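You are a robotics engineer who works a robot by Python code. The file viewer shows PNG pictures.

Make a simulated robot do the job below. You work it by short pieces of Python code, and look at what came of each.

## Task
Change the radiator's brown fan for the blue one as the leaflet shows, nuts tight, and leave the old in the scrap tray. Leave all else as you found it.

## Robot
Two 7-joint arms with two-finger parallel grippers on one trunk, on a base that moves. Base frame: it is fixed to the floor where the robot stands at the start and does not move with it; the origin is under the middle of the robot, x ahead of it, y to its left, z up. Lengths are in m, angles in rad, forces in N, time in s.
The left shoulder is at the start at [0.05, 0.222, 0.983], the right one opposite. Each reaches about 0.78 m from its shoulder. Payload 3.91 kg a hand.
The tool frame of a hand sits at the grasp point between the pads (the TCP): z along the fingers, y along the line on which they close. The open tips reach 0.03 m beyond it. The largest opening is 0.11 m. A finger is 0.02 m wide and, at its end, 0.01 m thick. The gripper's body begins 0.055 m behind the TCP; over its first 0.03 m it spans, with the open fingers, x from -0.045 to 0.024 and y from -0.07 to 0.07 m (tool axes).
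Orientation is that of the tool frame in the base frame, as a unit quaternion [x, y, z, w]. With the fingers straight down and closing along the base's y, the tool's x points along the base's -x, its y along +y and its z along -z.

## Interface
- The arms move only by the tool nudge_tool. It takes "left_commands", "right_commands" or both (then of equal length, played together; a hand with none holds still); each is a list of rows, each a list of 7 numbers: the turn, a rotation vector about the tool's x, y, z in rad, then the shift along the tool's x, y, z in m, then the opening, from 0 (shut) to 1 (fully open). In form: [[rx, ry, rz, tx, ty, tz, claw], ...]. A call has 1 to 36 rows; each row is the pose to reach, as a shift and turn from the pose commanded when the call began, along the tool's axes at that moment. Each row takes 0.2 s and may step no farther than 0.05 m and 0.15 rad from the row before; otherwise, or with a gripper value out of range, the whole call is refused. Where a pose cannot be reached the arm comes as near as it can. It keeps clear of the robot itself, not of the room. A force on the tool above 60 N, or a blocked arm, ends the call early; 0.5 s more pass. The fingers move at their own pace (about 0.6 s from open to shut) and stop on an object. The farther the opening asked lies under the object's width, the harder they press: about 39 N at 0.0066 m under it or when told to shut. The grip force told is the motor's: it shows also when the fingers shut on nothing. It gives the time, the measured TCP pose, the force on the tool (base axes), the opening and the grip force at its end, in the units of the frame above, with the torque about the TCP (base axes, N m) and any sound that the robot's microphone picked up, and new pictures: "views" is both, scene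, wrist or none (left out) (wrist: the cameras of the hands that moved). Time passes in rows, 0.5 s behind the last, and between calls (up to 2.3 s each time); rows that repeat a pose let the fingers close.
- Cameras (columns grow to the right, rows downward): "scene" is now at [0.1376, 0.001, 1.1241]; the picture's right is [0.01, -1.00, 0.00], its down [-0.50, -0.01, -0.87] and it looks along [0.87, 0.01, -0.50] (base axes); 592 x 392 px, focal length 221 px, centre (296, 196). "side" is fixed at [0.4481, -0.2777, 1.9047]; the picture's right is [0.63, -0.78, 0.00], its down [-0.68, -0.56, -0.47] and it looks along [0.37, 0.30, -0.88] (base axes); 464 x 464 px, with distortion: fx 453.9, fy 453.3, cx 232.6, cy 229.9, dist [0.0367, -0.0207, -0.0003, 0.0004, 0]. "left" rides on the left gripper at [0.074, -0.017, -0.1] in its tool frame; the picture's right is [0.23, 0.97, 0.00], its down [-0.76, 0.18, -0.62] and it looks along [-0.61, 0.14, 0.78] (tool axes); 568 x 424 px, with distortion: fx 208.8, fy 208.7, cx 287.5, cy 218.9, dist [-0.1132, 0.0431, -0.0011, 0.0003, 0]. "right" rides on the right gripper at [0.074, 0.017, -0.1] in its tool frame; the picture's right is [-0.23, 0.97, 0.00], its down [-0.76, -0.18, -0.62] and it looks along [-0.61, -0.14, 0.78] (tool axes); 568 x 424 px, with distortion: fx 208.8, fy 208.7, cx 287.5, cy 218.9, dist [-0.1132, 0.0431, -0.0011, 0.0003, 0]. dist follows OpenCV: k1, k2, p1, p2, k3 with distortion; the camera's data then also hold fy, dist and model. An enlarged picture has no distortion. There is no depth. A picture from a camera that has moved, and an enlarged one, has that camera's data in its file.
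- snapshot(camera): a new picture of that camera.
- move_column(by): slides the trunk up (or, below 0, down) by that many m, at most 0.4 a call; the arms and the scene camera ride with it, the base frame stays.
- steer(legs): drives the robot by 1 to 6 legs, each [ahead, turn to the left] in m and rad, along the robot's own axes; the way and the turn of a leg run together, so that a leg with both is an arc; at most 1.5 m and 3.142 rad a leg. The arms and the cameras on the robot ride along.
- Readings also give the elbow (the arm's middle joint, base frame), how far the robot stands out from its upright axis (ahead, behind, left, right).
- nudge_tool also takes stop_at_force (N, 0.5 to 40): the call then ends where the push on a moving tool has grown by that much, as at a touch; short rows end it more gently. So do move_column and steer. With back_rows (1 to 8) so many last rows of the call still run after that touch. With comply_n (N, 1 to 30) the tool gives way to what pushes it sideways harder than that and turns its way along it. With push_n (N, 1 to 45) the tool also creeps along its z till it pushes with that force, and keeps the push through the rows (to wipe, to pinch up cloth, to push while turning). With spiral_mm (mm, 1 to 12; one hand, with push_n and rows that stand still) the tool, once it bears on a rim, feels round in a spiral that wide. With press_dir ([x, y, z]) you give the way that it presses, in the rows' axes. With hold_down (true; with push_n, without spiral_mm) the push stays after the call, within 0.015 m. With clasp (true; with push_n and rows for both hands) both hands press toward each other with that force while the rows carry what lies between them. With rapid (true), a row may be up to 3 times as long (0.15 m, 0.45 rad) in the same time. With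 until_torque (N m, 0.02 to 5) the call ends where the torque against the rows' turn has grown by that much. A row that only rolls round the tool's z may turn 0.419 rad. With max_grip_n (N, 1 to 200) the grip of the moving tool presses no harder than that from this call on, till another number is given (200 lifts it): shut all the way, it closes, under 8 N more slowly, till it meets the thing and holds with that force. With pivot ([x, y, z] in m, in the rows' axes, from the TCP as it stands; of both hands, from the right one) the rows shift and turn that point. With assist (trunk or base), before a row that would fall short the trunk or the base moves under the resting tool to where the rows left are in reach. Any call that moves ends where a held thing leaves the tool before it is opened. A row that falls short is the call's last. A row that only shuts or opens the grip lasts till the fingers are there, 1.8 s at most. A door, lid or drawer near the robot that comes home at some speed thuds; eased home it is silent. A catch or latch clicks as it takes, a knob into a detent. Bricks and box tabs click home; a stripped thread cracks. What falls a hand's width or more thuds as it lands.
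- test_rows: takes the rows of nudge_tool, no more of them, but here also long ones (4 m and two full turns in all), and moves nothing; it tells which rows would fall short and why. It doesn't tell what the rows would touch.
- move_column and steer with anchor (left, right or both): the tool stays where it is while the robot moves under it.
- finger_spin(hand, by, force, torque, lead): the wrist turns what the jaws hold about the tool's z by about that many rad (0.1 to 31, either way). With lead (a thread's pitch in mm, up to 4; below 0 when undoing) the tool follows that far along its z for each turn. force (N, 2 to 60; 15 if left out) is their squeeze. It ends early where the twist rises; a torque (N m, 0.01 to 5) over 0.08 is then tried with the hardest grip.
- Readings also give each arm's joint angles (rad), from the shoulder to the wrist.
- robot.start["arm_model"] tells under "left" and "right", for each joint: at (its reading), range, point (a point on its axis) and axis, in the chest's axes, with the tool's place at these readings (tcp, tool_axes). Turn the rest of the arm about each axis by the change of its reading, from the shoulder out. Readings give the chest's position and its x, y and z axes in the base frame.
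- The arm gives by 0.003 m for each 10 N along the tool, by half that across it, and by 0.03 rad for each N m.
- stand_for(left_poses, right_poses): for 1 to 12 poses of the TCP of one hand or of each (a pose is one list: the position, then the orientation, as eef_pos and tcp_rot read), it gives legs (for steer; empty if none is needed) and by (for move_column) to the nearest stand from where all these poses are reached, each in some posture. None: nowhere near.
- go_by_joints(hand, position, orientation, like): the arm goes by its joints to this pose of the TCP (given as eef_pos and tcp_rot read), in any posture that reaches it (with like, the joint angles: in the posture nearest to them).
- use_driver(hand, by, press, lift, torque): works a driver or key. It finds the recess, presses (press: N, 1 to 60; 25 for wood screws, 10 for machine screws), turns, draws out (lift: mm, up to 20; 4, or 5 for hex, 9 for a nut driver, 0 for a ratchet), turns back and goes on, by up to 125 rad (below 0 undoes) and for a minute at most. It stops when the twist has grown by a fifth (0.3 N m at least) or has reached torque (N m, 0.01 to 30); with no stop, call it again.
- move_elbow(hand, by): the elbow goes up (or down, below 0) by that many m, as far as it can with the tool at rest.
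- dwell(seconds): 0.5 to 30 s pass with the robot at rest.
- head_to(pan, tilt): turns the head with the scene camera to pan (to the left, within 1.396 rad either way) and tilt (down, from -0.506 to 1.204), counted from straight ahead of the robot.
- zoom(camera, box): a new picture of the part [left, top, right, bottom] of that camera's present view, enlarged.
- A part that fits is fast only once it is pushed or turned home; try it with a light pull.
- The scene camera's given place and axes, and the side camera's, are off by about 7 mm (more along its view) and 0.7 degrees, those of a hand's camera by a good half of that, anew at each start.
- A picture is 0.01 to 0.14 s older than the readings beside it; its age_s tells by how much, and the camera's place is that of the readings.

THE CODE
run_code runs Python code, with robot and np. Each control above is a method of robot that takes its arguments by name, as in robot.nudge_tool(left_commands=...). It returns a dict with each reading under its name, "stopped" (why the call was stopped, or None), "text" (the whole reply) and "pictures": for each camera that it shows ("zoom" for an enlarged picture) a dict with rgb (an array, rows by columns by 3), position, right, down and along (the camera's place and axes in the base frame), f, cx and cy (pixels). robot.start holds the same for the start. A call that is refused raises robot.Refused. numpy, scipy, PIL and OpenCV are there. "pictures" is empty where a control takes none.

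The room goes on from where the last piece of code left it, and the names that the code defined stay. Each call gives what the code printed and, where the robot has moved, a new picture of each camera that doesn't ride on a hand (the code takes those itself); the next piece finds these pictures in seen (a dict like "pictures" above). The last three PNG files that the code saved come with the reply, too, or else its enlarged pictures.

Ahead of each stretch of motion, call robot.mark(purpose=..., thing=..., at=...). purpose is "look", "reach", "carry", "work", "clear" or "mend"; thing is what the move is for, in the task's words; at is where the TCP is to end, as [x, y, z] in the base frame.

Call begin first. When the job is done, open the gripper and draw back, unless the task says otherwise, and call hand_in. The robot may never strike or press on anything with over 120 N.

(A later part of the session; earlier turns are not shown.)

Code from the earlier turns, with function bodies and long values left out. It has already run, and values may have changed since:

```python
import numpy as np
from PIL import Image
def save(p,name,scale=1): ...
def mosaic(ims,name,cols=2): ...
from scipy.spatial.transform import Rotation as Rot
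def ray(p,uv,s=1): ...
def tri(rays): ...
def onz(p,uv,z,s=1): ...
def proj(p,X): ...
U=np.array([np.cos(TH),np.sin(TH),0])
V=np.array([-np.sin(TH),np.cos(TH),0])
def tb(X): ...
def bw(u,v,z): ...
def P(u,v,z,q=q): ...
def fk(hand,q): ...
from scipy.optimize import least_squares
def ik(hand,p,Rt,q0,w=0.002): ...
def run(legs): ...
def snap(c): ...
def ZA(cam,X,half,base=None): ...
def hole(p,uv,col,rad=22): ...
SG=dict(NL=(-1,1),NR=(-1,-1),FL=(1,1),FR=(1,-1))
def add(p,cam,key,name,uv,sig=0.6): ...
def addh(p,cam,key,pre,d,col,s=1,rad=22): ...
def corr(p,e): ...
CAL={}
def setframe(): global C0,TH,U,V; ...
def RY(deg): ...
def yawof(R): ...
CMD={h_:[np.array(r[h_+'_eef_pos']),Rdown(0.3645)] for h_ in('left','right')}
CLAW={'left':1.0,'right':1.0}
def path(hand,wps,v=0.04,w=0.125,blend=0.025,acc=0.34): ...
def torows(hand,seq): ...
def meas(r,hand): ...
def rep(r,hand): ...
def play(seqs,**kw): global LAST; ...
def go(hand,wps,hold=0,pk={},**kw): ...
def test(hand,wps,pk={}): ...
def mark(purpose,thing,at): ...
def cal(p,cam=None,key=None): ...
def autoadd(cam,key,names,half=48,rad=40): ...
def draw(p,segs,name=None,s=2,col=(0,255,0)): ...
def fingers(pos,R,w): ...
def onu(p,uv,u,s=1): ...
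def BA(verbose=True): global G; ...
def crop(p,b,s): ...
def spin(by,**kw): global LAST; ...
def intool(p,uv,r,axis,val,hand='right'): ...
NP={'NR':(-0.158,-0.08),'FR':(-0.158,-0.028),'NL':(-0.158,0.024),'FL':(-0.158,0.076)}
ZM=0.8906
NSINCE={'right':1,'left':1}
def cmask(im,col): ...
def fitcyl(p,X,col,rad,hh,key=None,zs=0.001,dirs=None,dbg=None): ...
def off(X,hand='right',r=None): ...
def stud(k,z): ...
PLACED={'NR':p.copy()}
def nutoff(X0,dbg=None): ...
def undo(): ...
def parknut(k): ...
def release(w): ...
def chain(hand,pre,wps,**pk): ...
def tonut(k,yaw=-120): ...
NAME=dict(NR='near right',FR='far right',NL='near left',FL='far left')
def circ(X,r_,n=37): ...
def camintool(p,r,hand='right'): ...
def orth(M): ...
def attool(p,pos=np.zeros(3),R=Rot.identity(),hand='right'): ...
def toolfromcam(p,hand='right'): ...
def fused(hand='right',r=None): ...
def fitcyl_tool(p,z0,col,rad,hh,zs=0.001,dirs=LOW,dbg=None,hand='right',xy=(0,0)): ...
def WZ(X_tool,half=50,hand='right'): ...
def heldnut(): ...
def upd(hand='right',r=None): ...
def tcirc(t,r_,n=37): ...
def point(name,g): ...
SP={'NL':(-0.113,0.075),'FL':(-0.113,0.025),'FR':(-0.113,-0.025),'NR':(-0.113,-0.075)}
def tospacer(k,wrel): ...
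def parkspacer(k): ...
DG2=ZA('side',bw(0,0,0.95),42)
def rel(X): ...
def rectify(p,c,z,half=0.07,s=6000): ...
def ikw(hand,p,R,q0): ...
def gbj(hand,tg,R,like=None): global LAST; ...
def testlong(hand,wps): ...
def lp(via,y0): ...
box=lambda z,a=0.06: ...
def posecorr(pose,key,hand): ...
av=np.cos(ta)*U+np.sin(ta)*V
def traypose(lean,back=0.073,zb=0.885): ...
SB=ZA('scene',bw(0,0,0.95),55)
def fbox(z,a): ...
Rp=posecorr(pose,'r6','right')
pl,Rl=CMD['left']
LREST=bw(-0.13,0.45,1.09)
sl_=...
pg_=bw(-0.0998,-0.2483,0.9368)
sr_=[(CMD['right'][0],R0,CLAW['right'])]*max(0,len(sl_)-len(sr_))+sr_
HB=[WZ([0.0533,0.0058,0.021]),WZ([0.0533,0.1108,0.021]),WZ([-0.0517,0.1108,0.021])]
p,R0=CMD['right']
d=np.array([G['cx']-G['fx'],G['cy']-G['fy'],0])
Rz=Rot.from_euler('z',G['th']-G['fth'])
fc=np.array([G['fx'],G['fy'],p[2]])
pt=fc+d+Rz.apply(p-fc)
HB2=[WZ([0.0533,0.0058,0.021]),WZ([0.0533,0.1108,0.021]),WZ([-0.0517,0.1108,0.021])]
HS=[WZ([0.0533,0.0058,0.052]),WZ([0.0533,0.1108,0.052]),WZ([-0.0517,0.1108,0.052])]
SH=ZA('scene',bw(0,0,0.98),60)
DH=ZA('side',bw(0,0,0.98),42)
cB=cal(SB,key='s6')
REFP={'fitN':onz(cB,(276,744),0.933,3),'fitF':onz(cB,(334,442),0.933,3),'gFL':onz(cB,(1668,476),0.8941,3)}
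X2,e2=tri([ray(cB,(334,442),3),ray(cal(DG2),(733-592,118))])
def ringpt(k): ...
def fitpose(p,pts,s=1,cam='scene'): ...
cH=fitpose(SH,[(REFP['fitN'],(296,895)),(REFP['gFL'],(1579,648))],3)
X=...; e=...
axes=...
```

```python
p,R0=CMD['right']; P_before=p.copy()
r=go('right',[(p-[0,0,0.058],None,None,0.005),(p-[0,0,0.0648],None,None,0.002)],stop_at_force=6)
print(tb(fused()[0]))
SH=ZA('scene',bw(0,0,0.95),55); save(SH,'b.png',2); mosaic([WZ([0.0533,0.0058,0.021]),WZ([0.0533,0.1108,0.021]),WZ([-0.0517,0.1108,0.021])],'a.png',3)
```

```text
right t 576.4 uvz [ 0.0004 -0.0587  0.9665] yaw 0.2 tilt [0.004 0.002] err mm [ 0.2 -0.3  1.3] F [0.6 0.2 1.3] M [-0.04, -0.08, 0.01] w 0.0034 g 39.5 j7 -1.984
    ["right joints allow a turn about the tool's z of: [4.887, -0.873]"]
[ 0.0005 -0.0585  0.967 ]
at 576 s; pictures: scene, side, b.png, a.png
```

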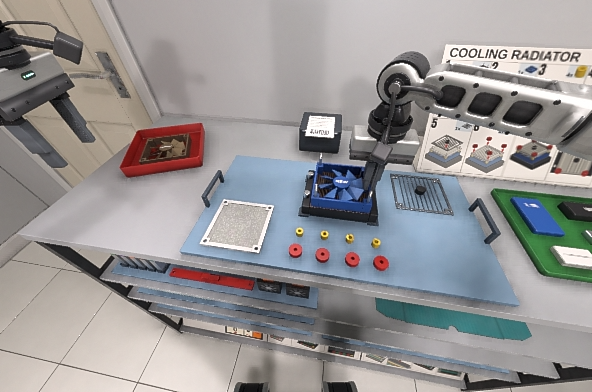

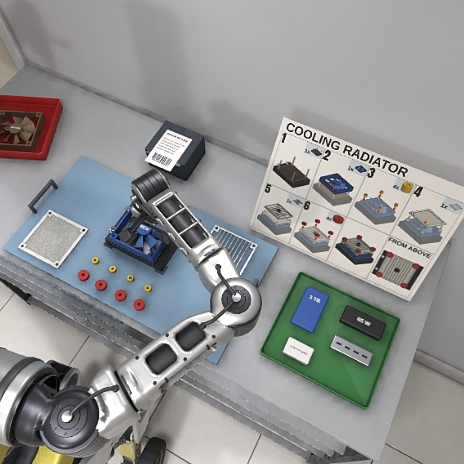

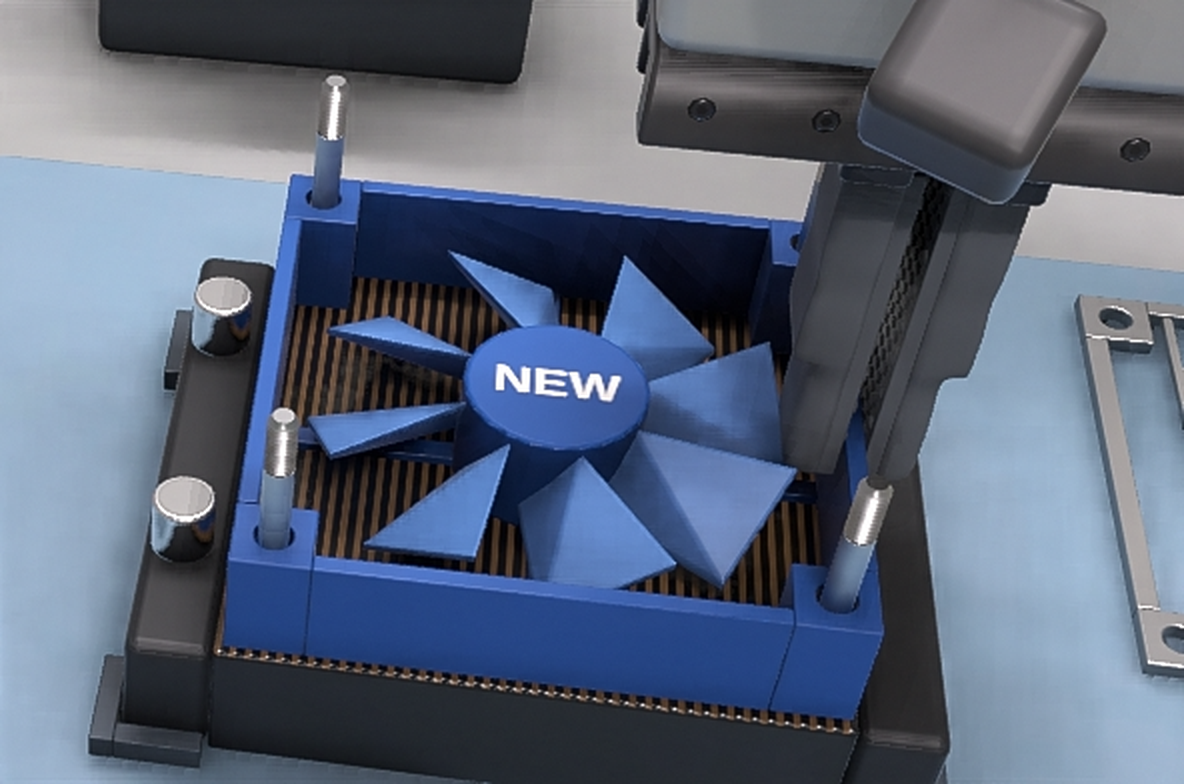

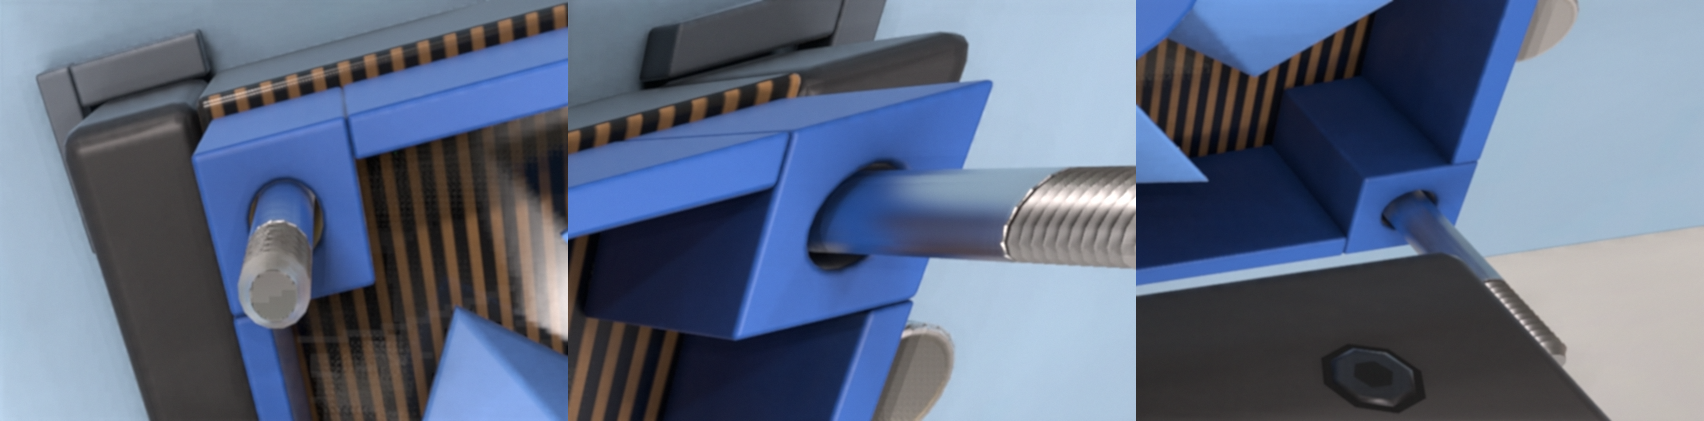

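```python
setframe(); print(tb(CMD['right'][0]))
Sm=ZA('scene',bw(-0.125,0,0.9),62); cm=cal(Sm); dbg=[]; SPOS={};NPOS={}
for k in SP:
    X,e=fitcyl(Sm,np.r_[PLACED['s'+k][:2],ZM+0.012],'y',0.0075,0.012,zs=0.0001,dbg=dbg); SPOS[k]=X; print(k,tb(X),tb(PLACED['s'+k]),round(e,1))
for k in NP:
    X,e=fitcyl(Sm,np.r_[PLACED[k][:2],ZM+0.014],'r',0.0129,0.010,zs=0.0001,dbg=dbg); NPOS[k]=X; print(k,tb(X),tb(PLACED[k]),round(e,1))
def fetch(X,zt,wrel,wopen,name,zup=1.028):
    p=CMD['right'][0]; tg=np.r_[X[:2],zt]; mark('reach',name,tg)
    r=play({'right':chain('right',release(wrel),[(p+[0,0,0.012],None,None,0.015),(np.r_[p[:2],zup],None,None),(np.r_[tg[:2],zup],RY(0),wopen),(tg+[0,0,0.02],None,None),(tg,None,None,0.015)],blend=0.02)}); upd(); return r
def takespacer(k,wrel):
    X=0.5*(SPOS[k]+np.r_[PLACED['s'+k][:2],0]); r=fetch(X,ZM+0.033,wrel,0.026,NAME[k]+' spacer')
    t,e=fitcyl_tool(WZ([0,0,0.02]),0.021,'y',0.0075,0.012,zs=0.0004,dirs=None,dbg=dbg); print('spacer in tool',t,e)
    if r['stopped'] or abs(t[1])>0.003 or abs(t[0])>0.003: return None
    p,R0=CMD['right']; tg=stud(k,0.978+0.033+0.004)-R0.apply([t[0],0,0])
    mark('carry',NAME[k]+' spacer',np.r_[tg[:2],0.9788])
    r=play({'right':chain('right',[(p,R0,0.0105/0.11)]*3,[(p+[0,0,0.01],None,None,0.015),(np.r_[p[:2],1.032],None,None),(np.r_[tg[:2],1.032],RY(0),None),(tg,None,None,0.01)],blend=0.018)})
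    pf=fused(); print(tb(pf[0]),tb(tg))
    return r
dbg=[]; r=takespacer('NR',0.011)
def studcheck(k,dbg,col='y'):
    pw=WZ([0,0,0.04],60); t,e=fitcyl_tool(pw,0.021,'y',0.0075,0.012,zs=0.0004,dirs=np.r_[45:136:7.5,225:316:7.5]); print('held',t,e)
    z0=CMD['right'][0][2]-0.978
    dbg.append(draw(cal(attool(pw)),[tcirc([t[0],t[1],z0],0.003),tcirc([t[0],t[1],z0+0.016],0.003),tcirc([t[0],t[1],z0+0.0322],0.003),tcirc(t,0.0075)],s=1)); return t
t=studcheck('NR',dbg); dbg.append(ZA('scene',stud('NR',0.98),50)); mosaic(dbg,'a.png')
```

```text
[ 0.0009 -0.0585  0.9652]
NL [-0.1128  0.075   0.9026] [-0.1126  0.0748  0.9229] 0.8
FL [-0.1114  0.0244  0.9026] [-0.1125  0.0248  0.923 ] 1.7
FR [-0.1114 -0.0258  0.9026] [-0.1124 -0.0252  0.9232] 1.5
NR [-0.1136 -0.0758  0.9026] [-0.1123 -0.0752  0.9231] 0.9
NR [-0.1566 -0.0807  0.9046] [-0.1564 -0.0805  0.9233] 1.2
FR [-0.158  -0.0298  0.9046] [-0.1581 -0.0296  0.9272] 1.2
NL [-0.1583  0.025   0.9046] [-0.1584  0.0243  0.9238] 1.1
FL [-0.1572  0.0761  0.9046] [-0.1577  0.0759  0.9237] 1.0
right t 579.7 uvz [-0.1124 -0.0749  0.9236] yaw 0.2 tilt [ 0.004 -0.   ] err mm [0.6 0.6 0. ] F [ 0.5 -0.7 -1.1] M [-0.01, 0.0, -0.03] w 0.0265 g 0.0 j7 -1.665
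    ["right joints allow a turn about the tool's z of: [4.712, -1.222]"]
  fused uvz [-0.1127 -0.0749  0.9236] cmd est [-0.1129 -0.0753  0.9236]
spacer in tool [ 0.0001 -0.0002  0.0213] 1.327184902643775
right t 582.6 uvz [-0.0516 -0.0534  1.0159] yaw 0.2 tilt [ 0.004 -0.   ] err mm [ 0.8 -0.9  0.9] F [-0.2 -0.6 -0.7] M [0.0, -0.01, 0.03] w 0.0138 g 22.2 j7 -1.808
    ["right joints allow a turn about the tool's z of: [4.712, -1.047]"]
[-0.0522 -0.0535  1.0158] [-0.0524 -0.0525  1.015 ]
held [-0.0003 -0.0005  0.0209] 0.8262788671382466
at 583 s; pictures: scene, side, a.png
```

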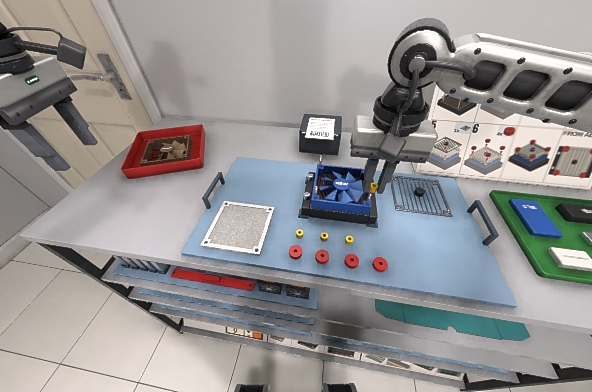

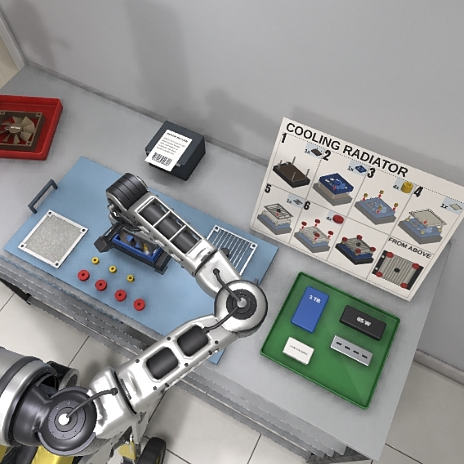

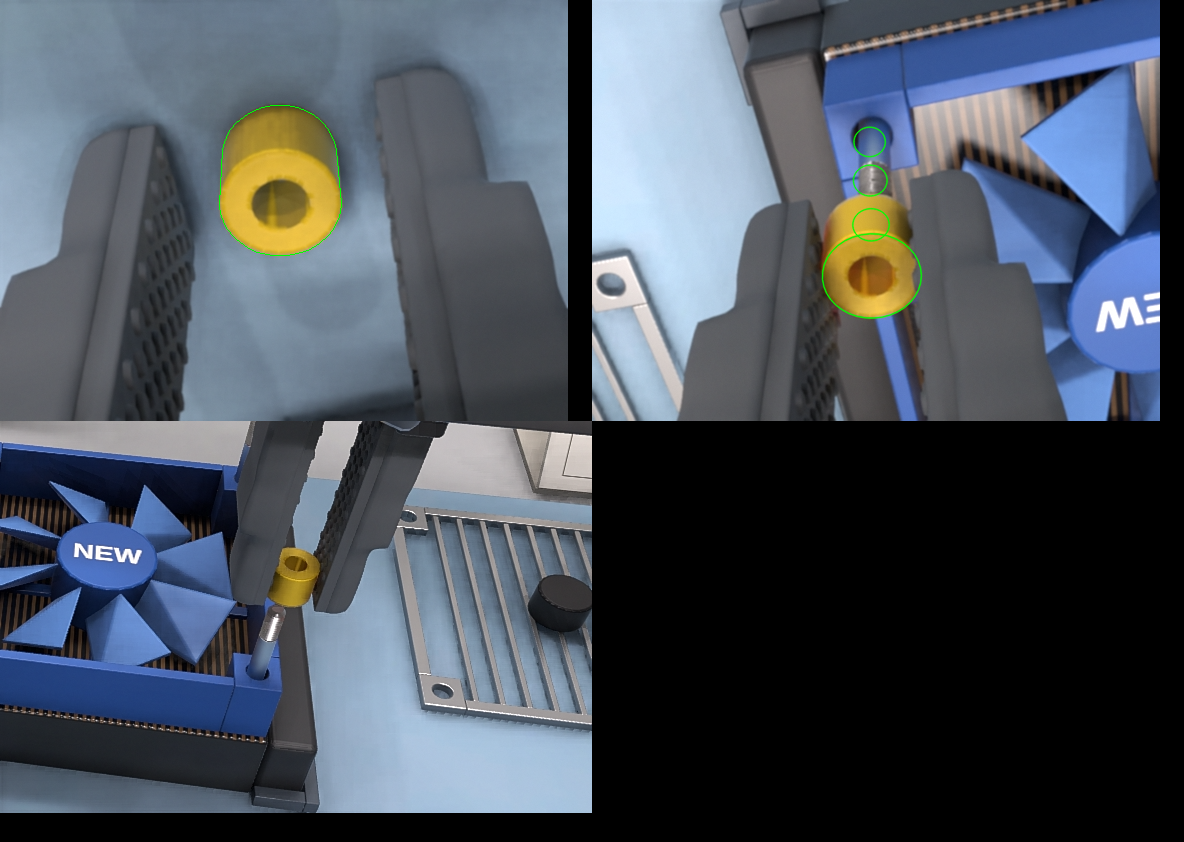

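```python
def dropspacer(k,du=0,dv=0):
    p,R0=CMD['right']; p=p+du*U+dv*V
    r=go('right',[(np.r_[p[:2],p[2]-0.002],None,None,0.003),(np.r_[p[:2],0.983],None,None,0.005),(np.r_[p[:2],0.9783],None,None,0.003)],stop_at_force=6)
    z=fused()[0][2]; print('z',z); return z<0.981
dbg=[]
if dropspacer('NR',-0.0004,0.0005):
    dbg.append(WZ([0,0,0.02]))
    r=takespacer('FR',0.024); t=studcheck('FR',dbg); dbg.append(ZA('scene',stud('FR',0.96),60))
mosaic(dbg,'a.png')
```

```text
right t 584.0 uvz [-0.0518 -0.052   1.0082] yaw 0.2 tilt [ 0.004 -0.   ] err mm [0. 0. 0.] F [-0.4 -0.6 -0.2] M [-0.03, 0.02, 0.02] w 0.0138 g 22.9 j7 -1.805
    ["right joints allow a turn about the tool's z of: [4.712, -1.047]", "stopped in row 4 (right hand): the force on the tool changed by as much as was asked; the commanded pose now lies on the row's line, as far along as the tool got"]
z 1.0082111494817738
Traceback (most recent call last):
  File "code65", line 10, in <module>
    mosaic(dbg,'a.png')
    ~~~~~~^^^^^^^^^^^^^
  File "code2", line 6, in mosaic
    h=max(i.shape[0] for i in ims); w=max(i.shape[1] for i in ims)
ValueError: max() iterable argument is empty
at 584 s; pictures: scene, side
```

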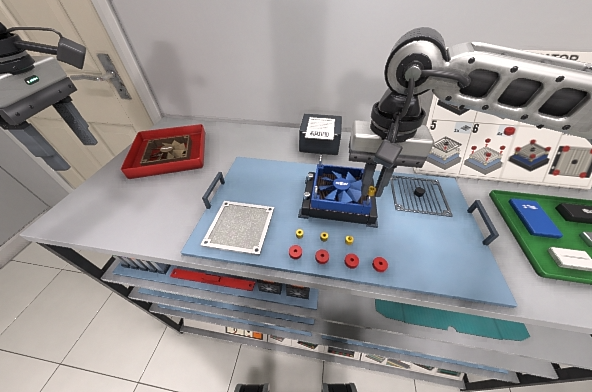

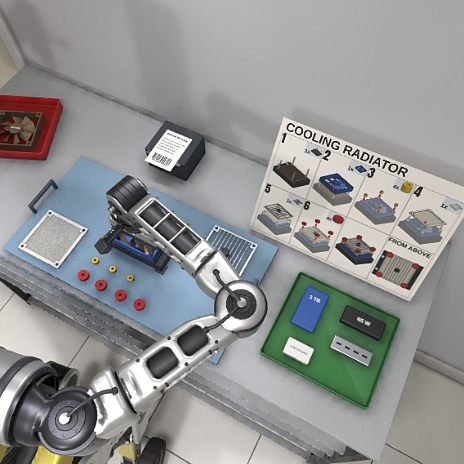

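```python
pw=WZ([0,0,0.035],48); t,e=fitcyl_tool(pw,0.021,'y',0.0075,0.012,zs=0.0004,dirs=np.r_[45:136:7.5,225:316:7.5]); print(t,e)
z0=1.0082-0.978
draw(cal(attool(pw)),[tcirc([t[0],t[1],z0],0.003),tcirc([t[0],t[1],z0+0.016],0.003),tcirc([t[0],t[1],z0+0.0322],0.003),tcirc(t,0.0075),tcirc(t+[0,0,0.012],0.0075)],'a.png',s=2.5)
Sx=ZA('scene',stud('NR',0.98),50); Image.fromarray(crop(Sx,(200,100,400,300),5)).save('b.png')
```

```text
[-0.0002 -0.0005  0.0209] 0.8430762107931392
at 584 s; pictures: a.png, b.png
```

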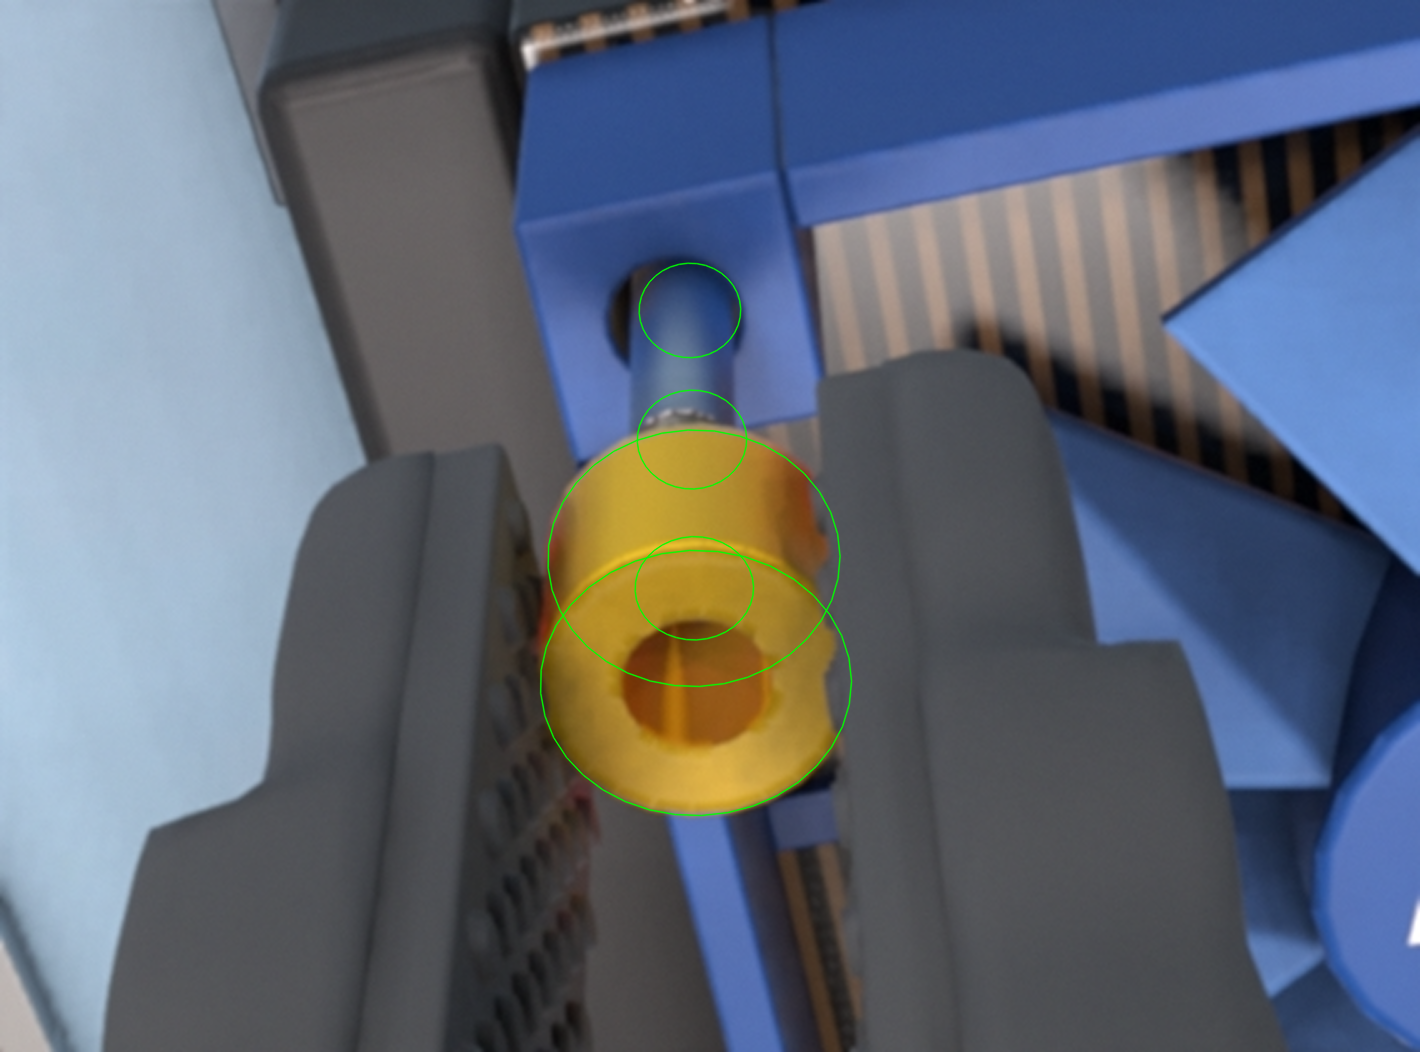

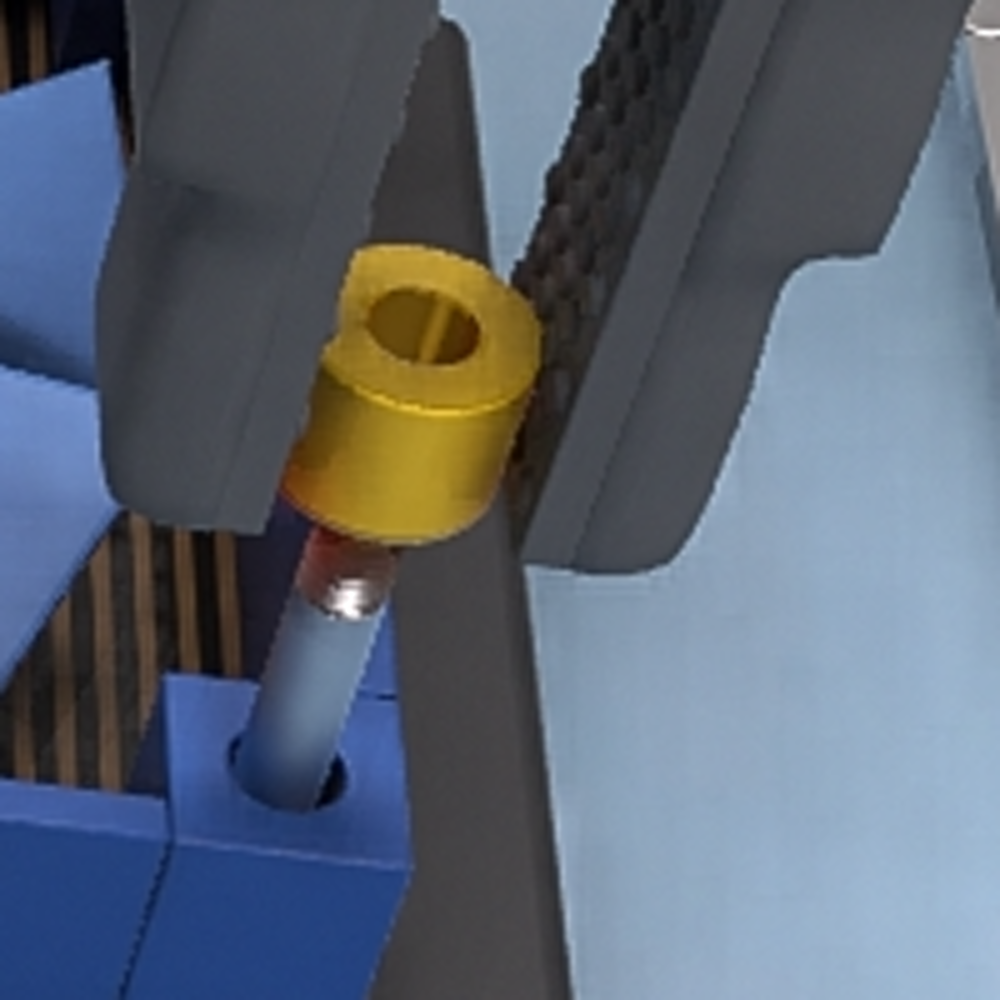

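```python
def dropspacer(k,du=0,dv=0):
    p,R0=CMD['right']; p=p+du*U+dv*V; wp=[(np.r_[p[:2],p[2]-0.002],None,None,0.003)]
    if p[2]>1.012: wp.append((np.r_[p[:2],1.006],None,None,0.0025))
    r=go('right',wp+[(np.r_[p[:2],0.983],None,None,0.005),(np.r_[p[:2],0.9783],None,None,0.003)],stop_at_force=10)
    z=fused()[0][2]; print('z',z); return z<0.981
dbg=[]; NSINCE['right']=1
ok=dropspacer('NR',0,-0.0003); dbg.append(WZ([0,0,0.02]))
if ok:
    r=takespacer('FR',0.024); t=studcheck('FR',dbg); dbg.append(ZA('scene',stud('FR',0.96),60))
mosaic(dbg,'a.png')
```

```text
right t 585.6 uvz [-0.0522 -0.053   0.9952] yaw 0.2 tilt [ 0.004 -0.   ] err mm [0. 0. 0.] F [ 0.6  0.5 -0.3] M [0.03, -0.07, 0.0] w 0.0138 g 22.5 j7 -1.806
    ["right joints allow a turn about the tool's z of: [4.712, -1.047]", "stopped in row 6 (right hand): the force on the tool changed by as much as was asked; the commanded pose now lies on the row's line, as far along as the tool got"]
z 0.9952036211442215
at 586 s; pictures: scene, side, a.png
```

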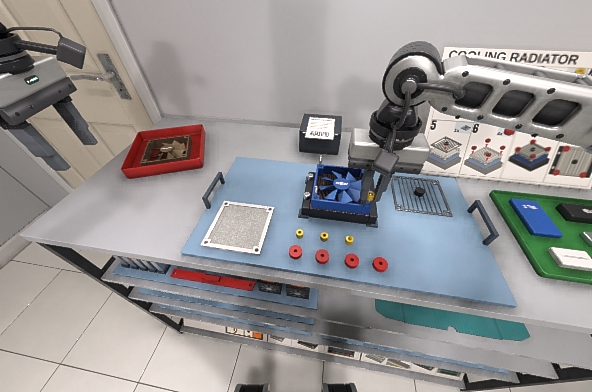

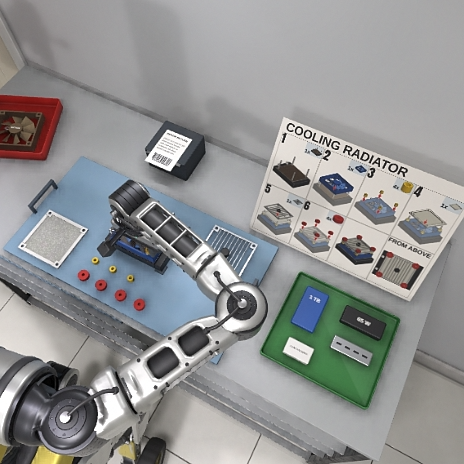

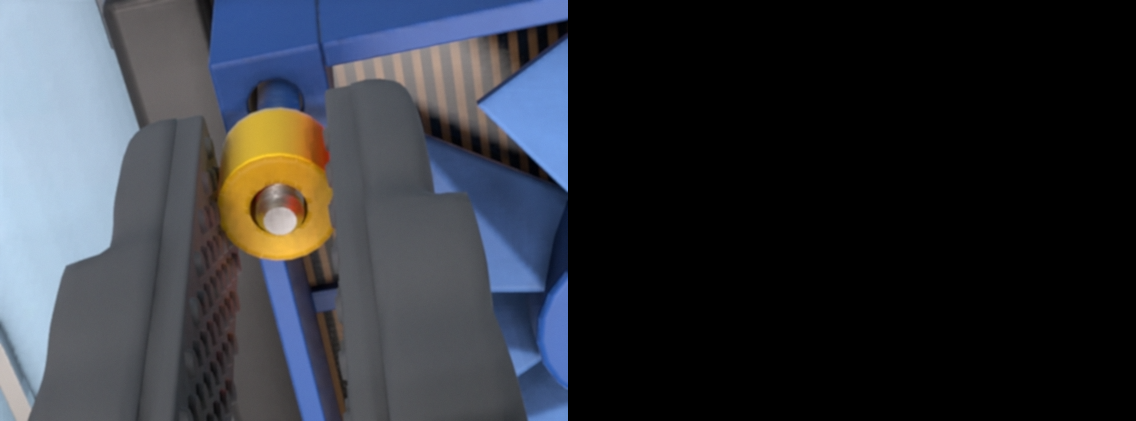

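```python
dbg=[]; NSINCE['right']=1
p,R0=CMD['right']; p=p-0.0006*U+0.0002*V; c=CLAW['right']
seq=chain('right',[(p,R0,c)],[(np.r_[p[:2],0.983],None,None,0.004),(np.r_[p[:2],0.9783],None,None,0.003)])
r=play({'right':seq},stop_at_force=10); z=fused()[0][2]; print(z); dbg.append(WZ([0,0,0.02])); dbg.append(ZA('scene',stud('NR',0.96),50))
mosaic(dbg,'a.png')
```

```text
right t 587.1 uvz [-0.0527 -0.052   0.979 ] yaw 0.2 tilt [0.008 0.001] err mm [0.2 0.8 0.7] F [3.8 0.2 2.1] M [0.03, -0.08, -0.01] w 0.0138 g 22.4 j7 -1.803
    ["right joints allow a turn about the tool's z of: [4.712, -1.047]"]
0.9796875693704413
at 587 s; pictures: scene, side, a.png
```

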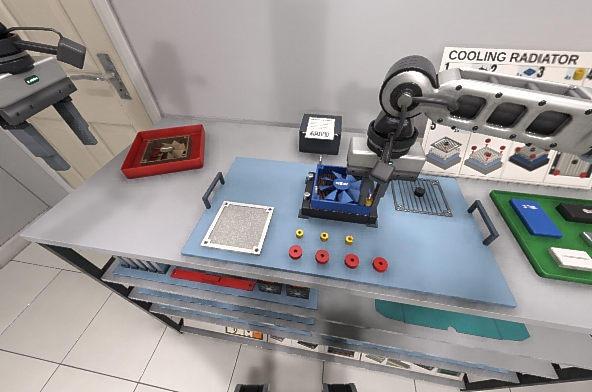

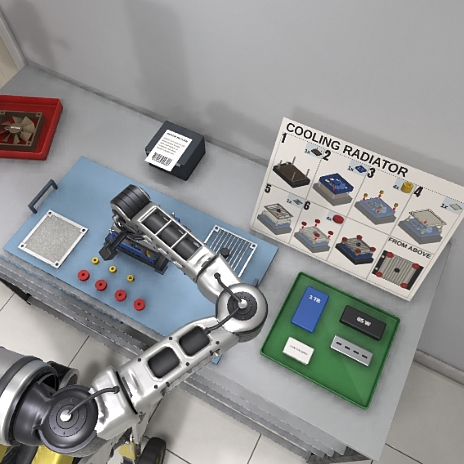

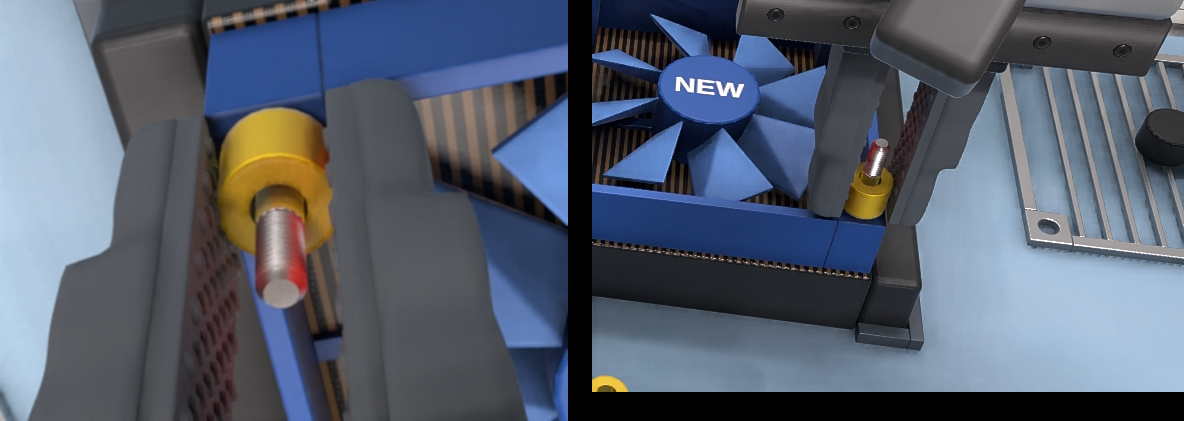

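```python
BIAS=np.array([0.0006,0.0002])
def takespacer(k,wrel):
    X=0.5*(SPOS[k]+np.r_[PLACED['s'+k][:2],0]); r=fetch(X,ZM+0.033,wrel,0.026,NAME[k]+' spacer')
    t,e=fitcyl_tool(WZ([0,0,0.02]),0.021,'y',0.0075,0.012,zs=0.0004,dirs=None,dbg=dbg); print('spacer in tool',t,e)
    if r['stopped'] or abs(t[1])>0.003 or abs(t[0])>0.003: return None
    p,R0=CMD['right']; tg=stud(k,0.978+0.033+0.004)-R0.apply([t[0],0,0])+BIAS[0]*U+BIAS[1]*V
    mark('carry',NAME[k]+' spacer',np.r_[tg[:2],0.9788])
    r=play({'right':chain('right',[(p,R0,0.0105/0.11)]*3,[(p+[0,0,0.01],None,None,0.015),(np.r_[p[:2],1.032],None,None),(np.r_[tg[:2],1.032],RY(0),None),(tg,None,None,0.01)],blend=0.018)})
    pf=fused(); print(tb(pf[0]),tb(tg))
    return r
def overlay(dbg,names,half=50):
    pose=fused(); pose=(0.5*(pose[0]+CMD['right'][0]),pose[1]); out={}
    for k in names:
        X=stud(k,G['zs']); p_=WZ(pose[1].inv().apply(X-[0,0,0.008]-pose[0]),half); q=attool(p_,*pose); out[k]=q
        dbg.append(draw(cal(q),[circ(X,0.002),circ(X-[0,0,0.0322],0.003),circ(X-[0,0,0.016],0.003)],s=1))
    return pose,out
dbg=[]; r=takespacer('FR',0.024); pose,QQ=overlay(dbg,['FR','NR','FL']); print(tb(pose[0]))
pw=WZ([0,0,0.035],50); t,e=fitcyl_tool(pw,0.021,'y',0.0075,0.012,zs=0.0004,dirs=np.r_[45:136:7.5,225:316:7.5]); print(t,e)
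mosaic(dbg,'a.png')
```

```text
right t 590.4 uvz [-0.1134 -0.0249  0.9252] yaw 0.2 tilt [0. 0.] err mm [-1.4  0.6  1.6] F [0.2 0.1 1.1] M [0.01, 0.02, 0.01] w 0.0259 g 0.1 j7 -1.573
    ["right joints allow a turn about the tool's z of: [4.712, -1.396]"]
  fused uvz [-0.1136 -0.0239  0.9251] cmd est [-0.1128 -0.0247  0.9243]
spacer in tool [-0.002  -0.0016  0.0222] 2.2438819884137904
right t 593.8 uvz [ 0.0515 -0.0533  1.014 ] yaw -0.3 tilt [0. 0.] err mm [ 0.4 -1.  -1. ] F [ 0.9 -0.5 -0.5] M [-0.01, -0.02, 0.04] w 0.014 g 22.6 j7 -2.135
    ["right joints allow a turn about the tool's z of: [5.061, -0.873]"]
[ 0.0513 -0.0536  1.0138] [ 0.0511 -0.0523  1.015 ]
[ 0.0512 -0.0529  1.0144]
[-0.0023 -0.0004  0.0211] 1.437823000766988
at 594 s; pictures: scene, side, a.png
```

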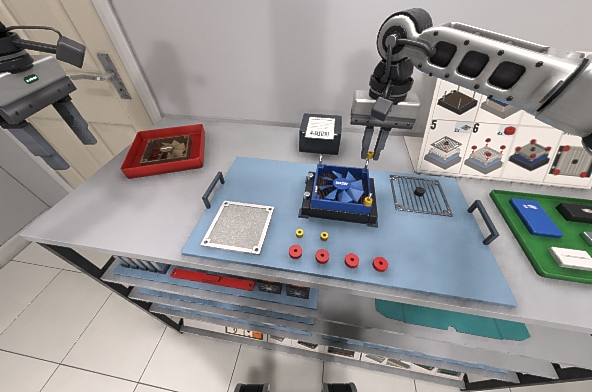

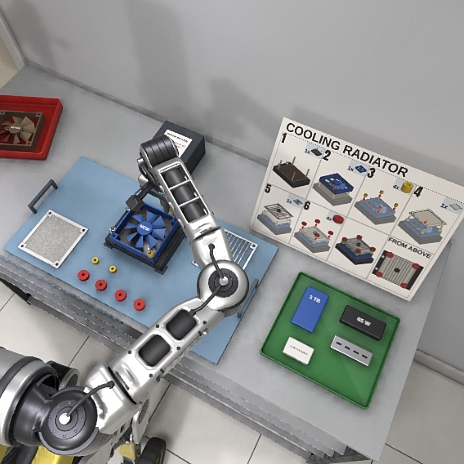

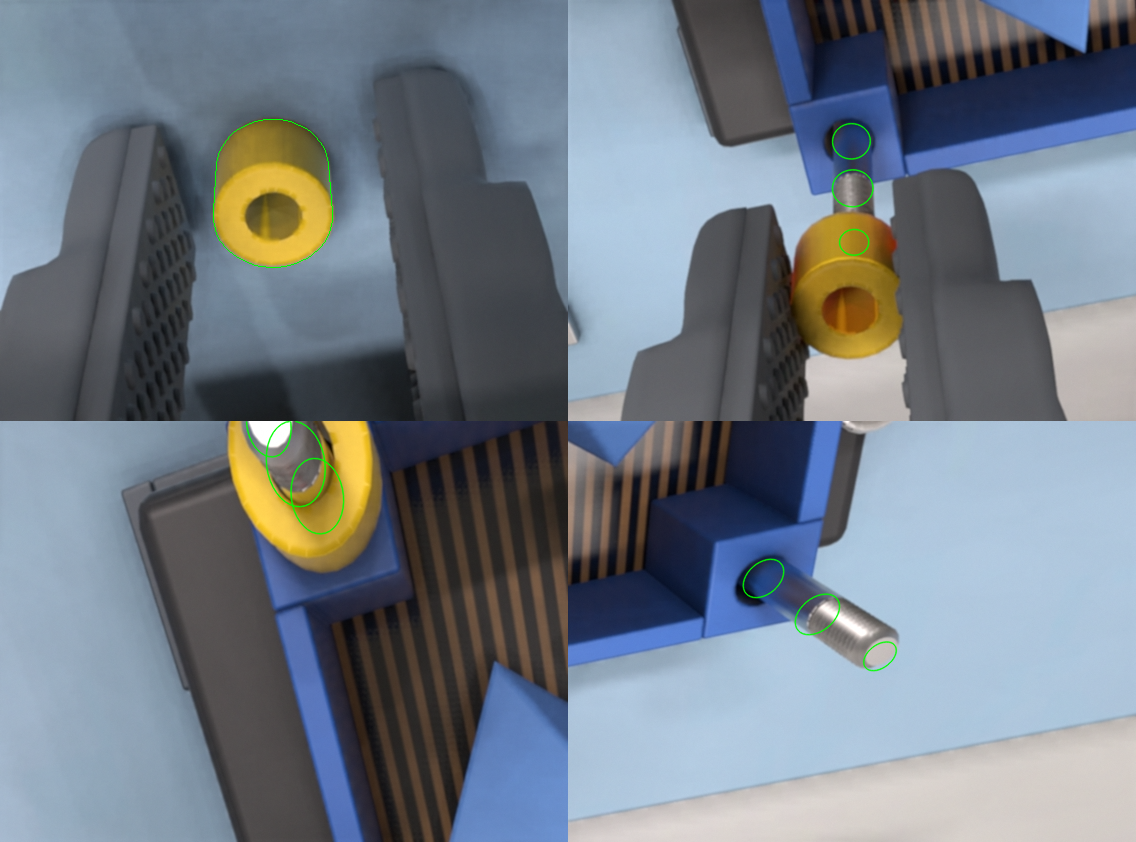

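```python
dbg=[]
ok=dropspacer('FR',-0.0005,0.0007); dbg.append(WZ([0,0,0.02]))
if ok:
    r=takespacer('FL',0.024); pose,QQ=overlay(dbg,['FL','FR']); print(tb(pose[0]))
    pw=WZ([0,0,0.035],50); t,e=fitcyl_tool(pw,0.021,'y',0.0075,0.012,zs=0.0004,dirs=np.r_[45:136:7.5,225:316:7.5]); print(t,e,tb(pose[0]+pose[1].apply(t+[0,0,0.012])))
mosaic(dbg,'a.png')
```

```text
right t 596.0 uvz [ 0.0515 -0.0518  0.996 ] yaw -0.4 tilt [0.    0.002] err mm [0. 0. 0.] F [ 0.3 -0.7  0.6] M [0.0, 0.0, 0.03] w 0.014 g 23.2 j7 -2.129
    ["right joints allow a turn about the tool's z of: [5.061, -0.873]", "stopped in row 8 (right hand): the force on the tool changed by as much as was asked; the commanded pose now lies on the row's line, as far along as the tool got"]
z 0.9965070755018179
at 596 s; pictures: scene, side, a.png
```

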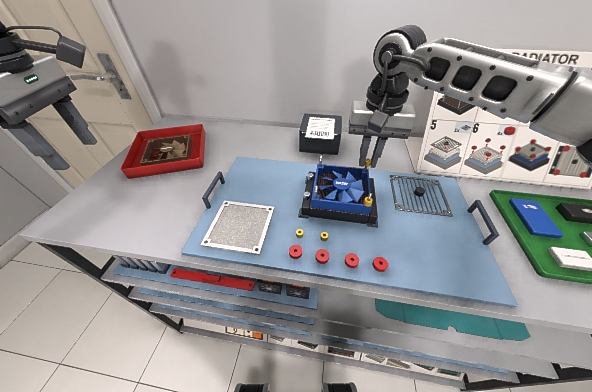

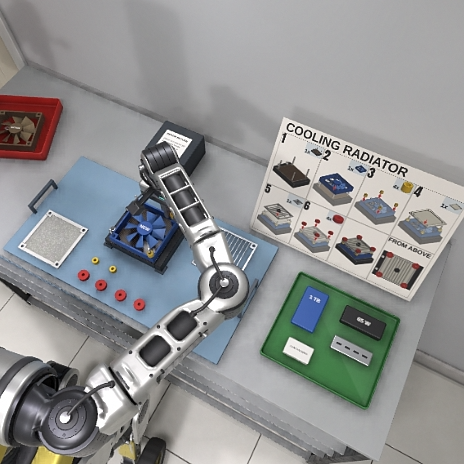

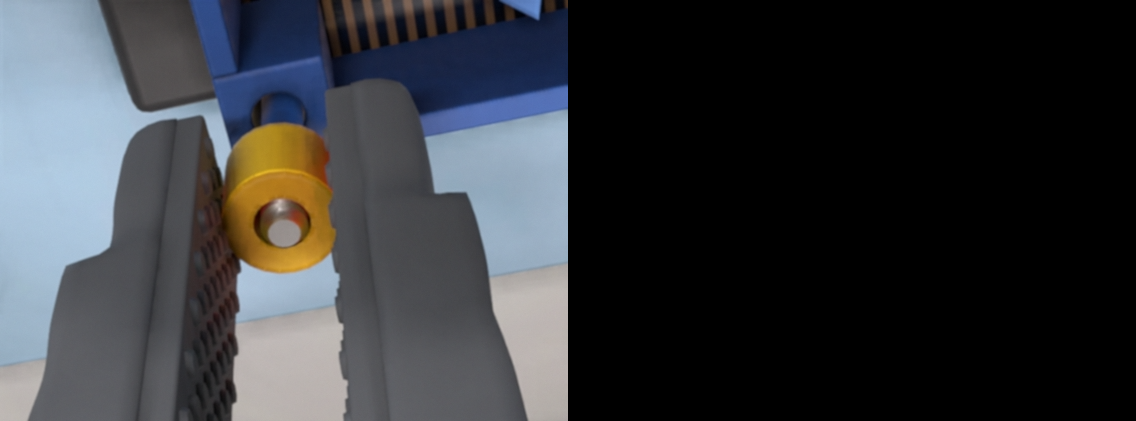

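```python
dbg=[]; NSINCE['right']=1
p,R0=CMD['right']
r=go('right',[(np.r_[p[:2],p[2]-0.004],None,None,0.0015),(np.r_[p[:2],0.983],None,None,0.004),(np.r_[p[:2],0.9786],None,None,0.003)],stop_at_force=12); z=fused()[0][2]; print(z); dbg.append(WZ([0,0,0.02])); dbg.append(ZA('scene',stud('FR',0.96),50))
mosaic(dbg,'a.png')
```

```text
right t 597.8 uvz [ 0.0498 -0.0515  0.9788] yaw -0.4 tilt [ 0.002 -0.   ] err mm [-1.8  0.3  0.2] F [ 0.1 -0.  -0.2] M [0.0, 0.0, 0.0] w 0.014 g 22.7 j7 -2.129
    ["right joints allow a turn about the tool's z of: [5.061, -0.873]"]
0.9790528681481363
at 598 s; pictures: scene, side, a.png
```

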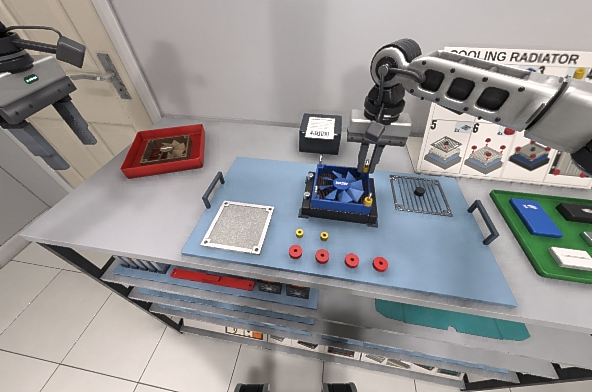

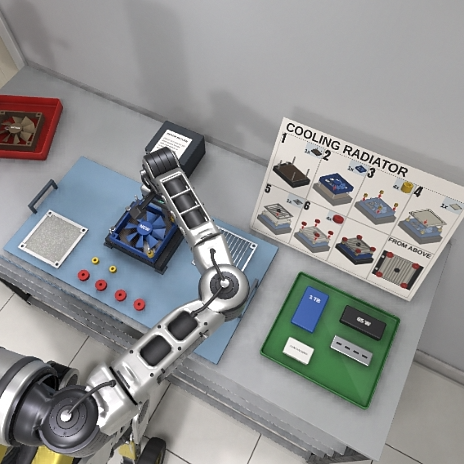

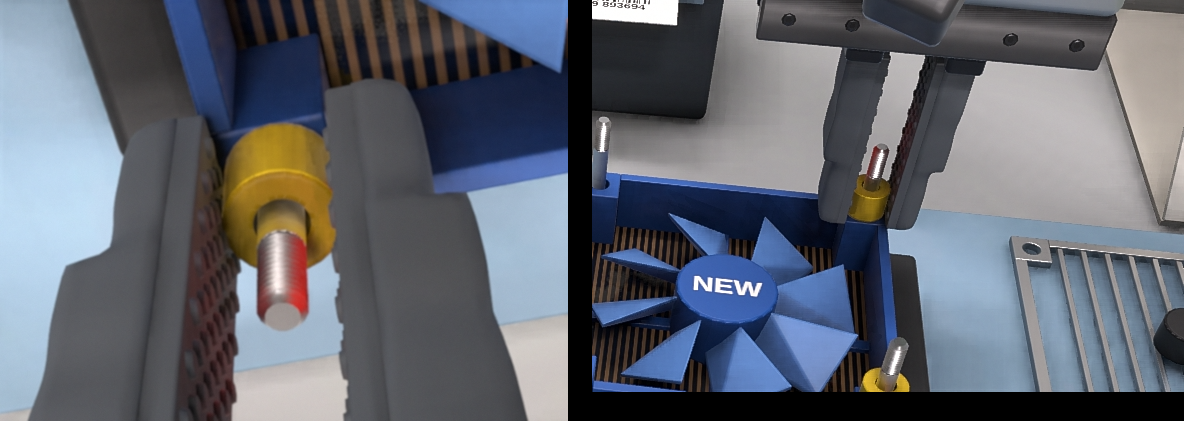

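```python
def dropspacer(k,du=0,dv=0):
    p,R0=CMD['right']; p=p+du*U+dv*V; f=lambda z:np.r_[p[:2],z]
    r=go('right',[(f(p[2]-0.002),None,None,0.003),(f(1.007),None,None,0.002),(f(0.998),None,None,0.004),(f(0.992),None,None,0.0018),(f(0.983),None,None,0.004),(f(0.9785),None,None,0.003)],stop_at_force=16)
    z=fused()[0][2]; print('z',z); return z<0.981
def hovercheck(k,others):
    pose,QQ=overlay(dbg,[k]+others); pw=WZ([0,0,0.035],50); t,e=fitcyl_tool(pw,0.021,'y',0.0075,0.012,zs=0.0004,dirs=np.r_[45:136:7.5,225:316:7.5])
    print('pose',tb(pose[0]),'held',t,e,'spacer-stud mm',((tb(pose[0]+pose[1].apply(t+[0,0,0.012]))-tb(stud(k,0.978)))*1000).round(1))
dbg=[]; r=takespacer('FL',0.024); hovercheck('FL',['FR','NL']); mosaic(dbg,'a.png')
```

```text
right t 601.3 uvz [-0.1136  0.0229  0.9229] yaw -0.0 tilt [-0.001 -0.006] err mm [-1.6 -1.8 -0.7] F [-0.2  0.5  0.3] M [-0.01, -0.02, -0.01] w 0.0248 g 0.1 j7 -1.517
    ["right joints allow a turn about the tool's z of: [4.538, -1.396]"]
  fused uvz [-0.113   0.0238  0.9232] cmd est [-0.1125  0.0242  0.9234]
spacer in tool [-0.0025  0.0002  0.0214] 2.0293462587068154
right t 604.7 uvz [0.0506 0.0537 1.0143] yaw -0.0 tilt [-0.004  0.   ] err mm [ 0.   1.  -0.7] F [ 0.2 -0.2 -1. ] M [-0.02, 0.03, 0.02] w 0.0141 g 22.6 j7 -2.077
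    ["right joints allow a turn about the tool's z of: [5.061, -0.873]"]
[0.05   0.0539 1.0139] [0.0506 0.0527 1.015 ]
pose [0.0503 0.0533 1.0144] held [-0.0029 -0.0006  0.021 ] 1.229973882337417 spacer-stud mm [0.5 0.3 3.5]
at 605 s; pictures: scene, side, a.png
```

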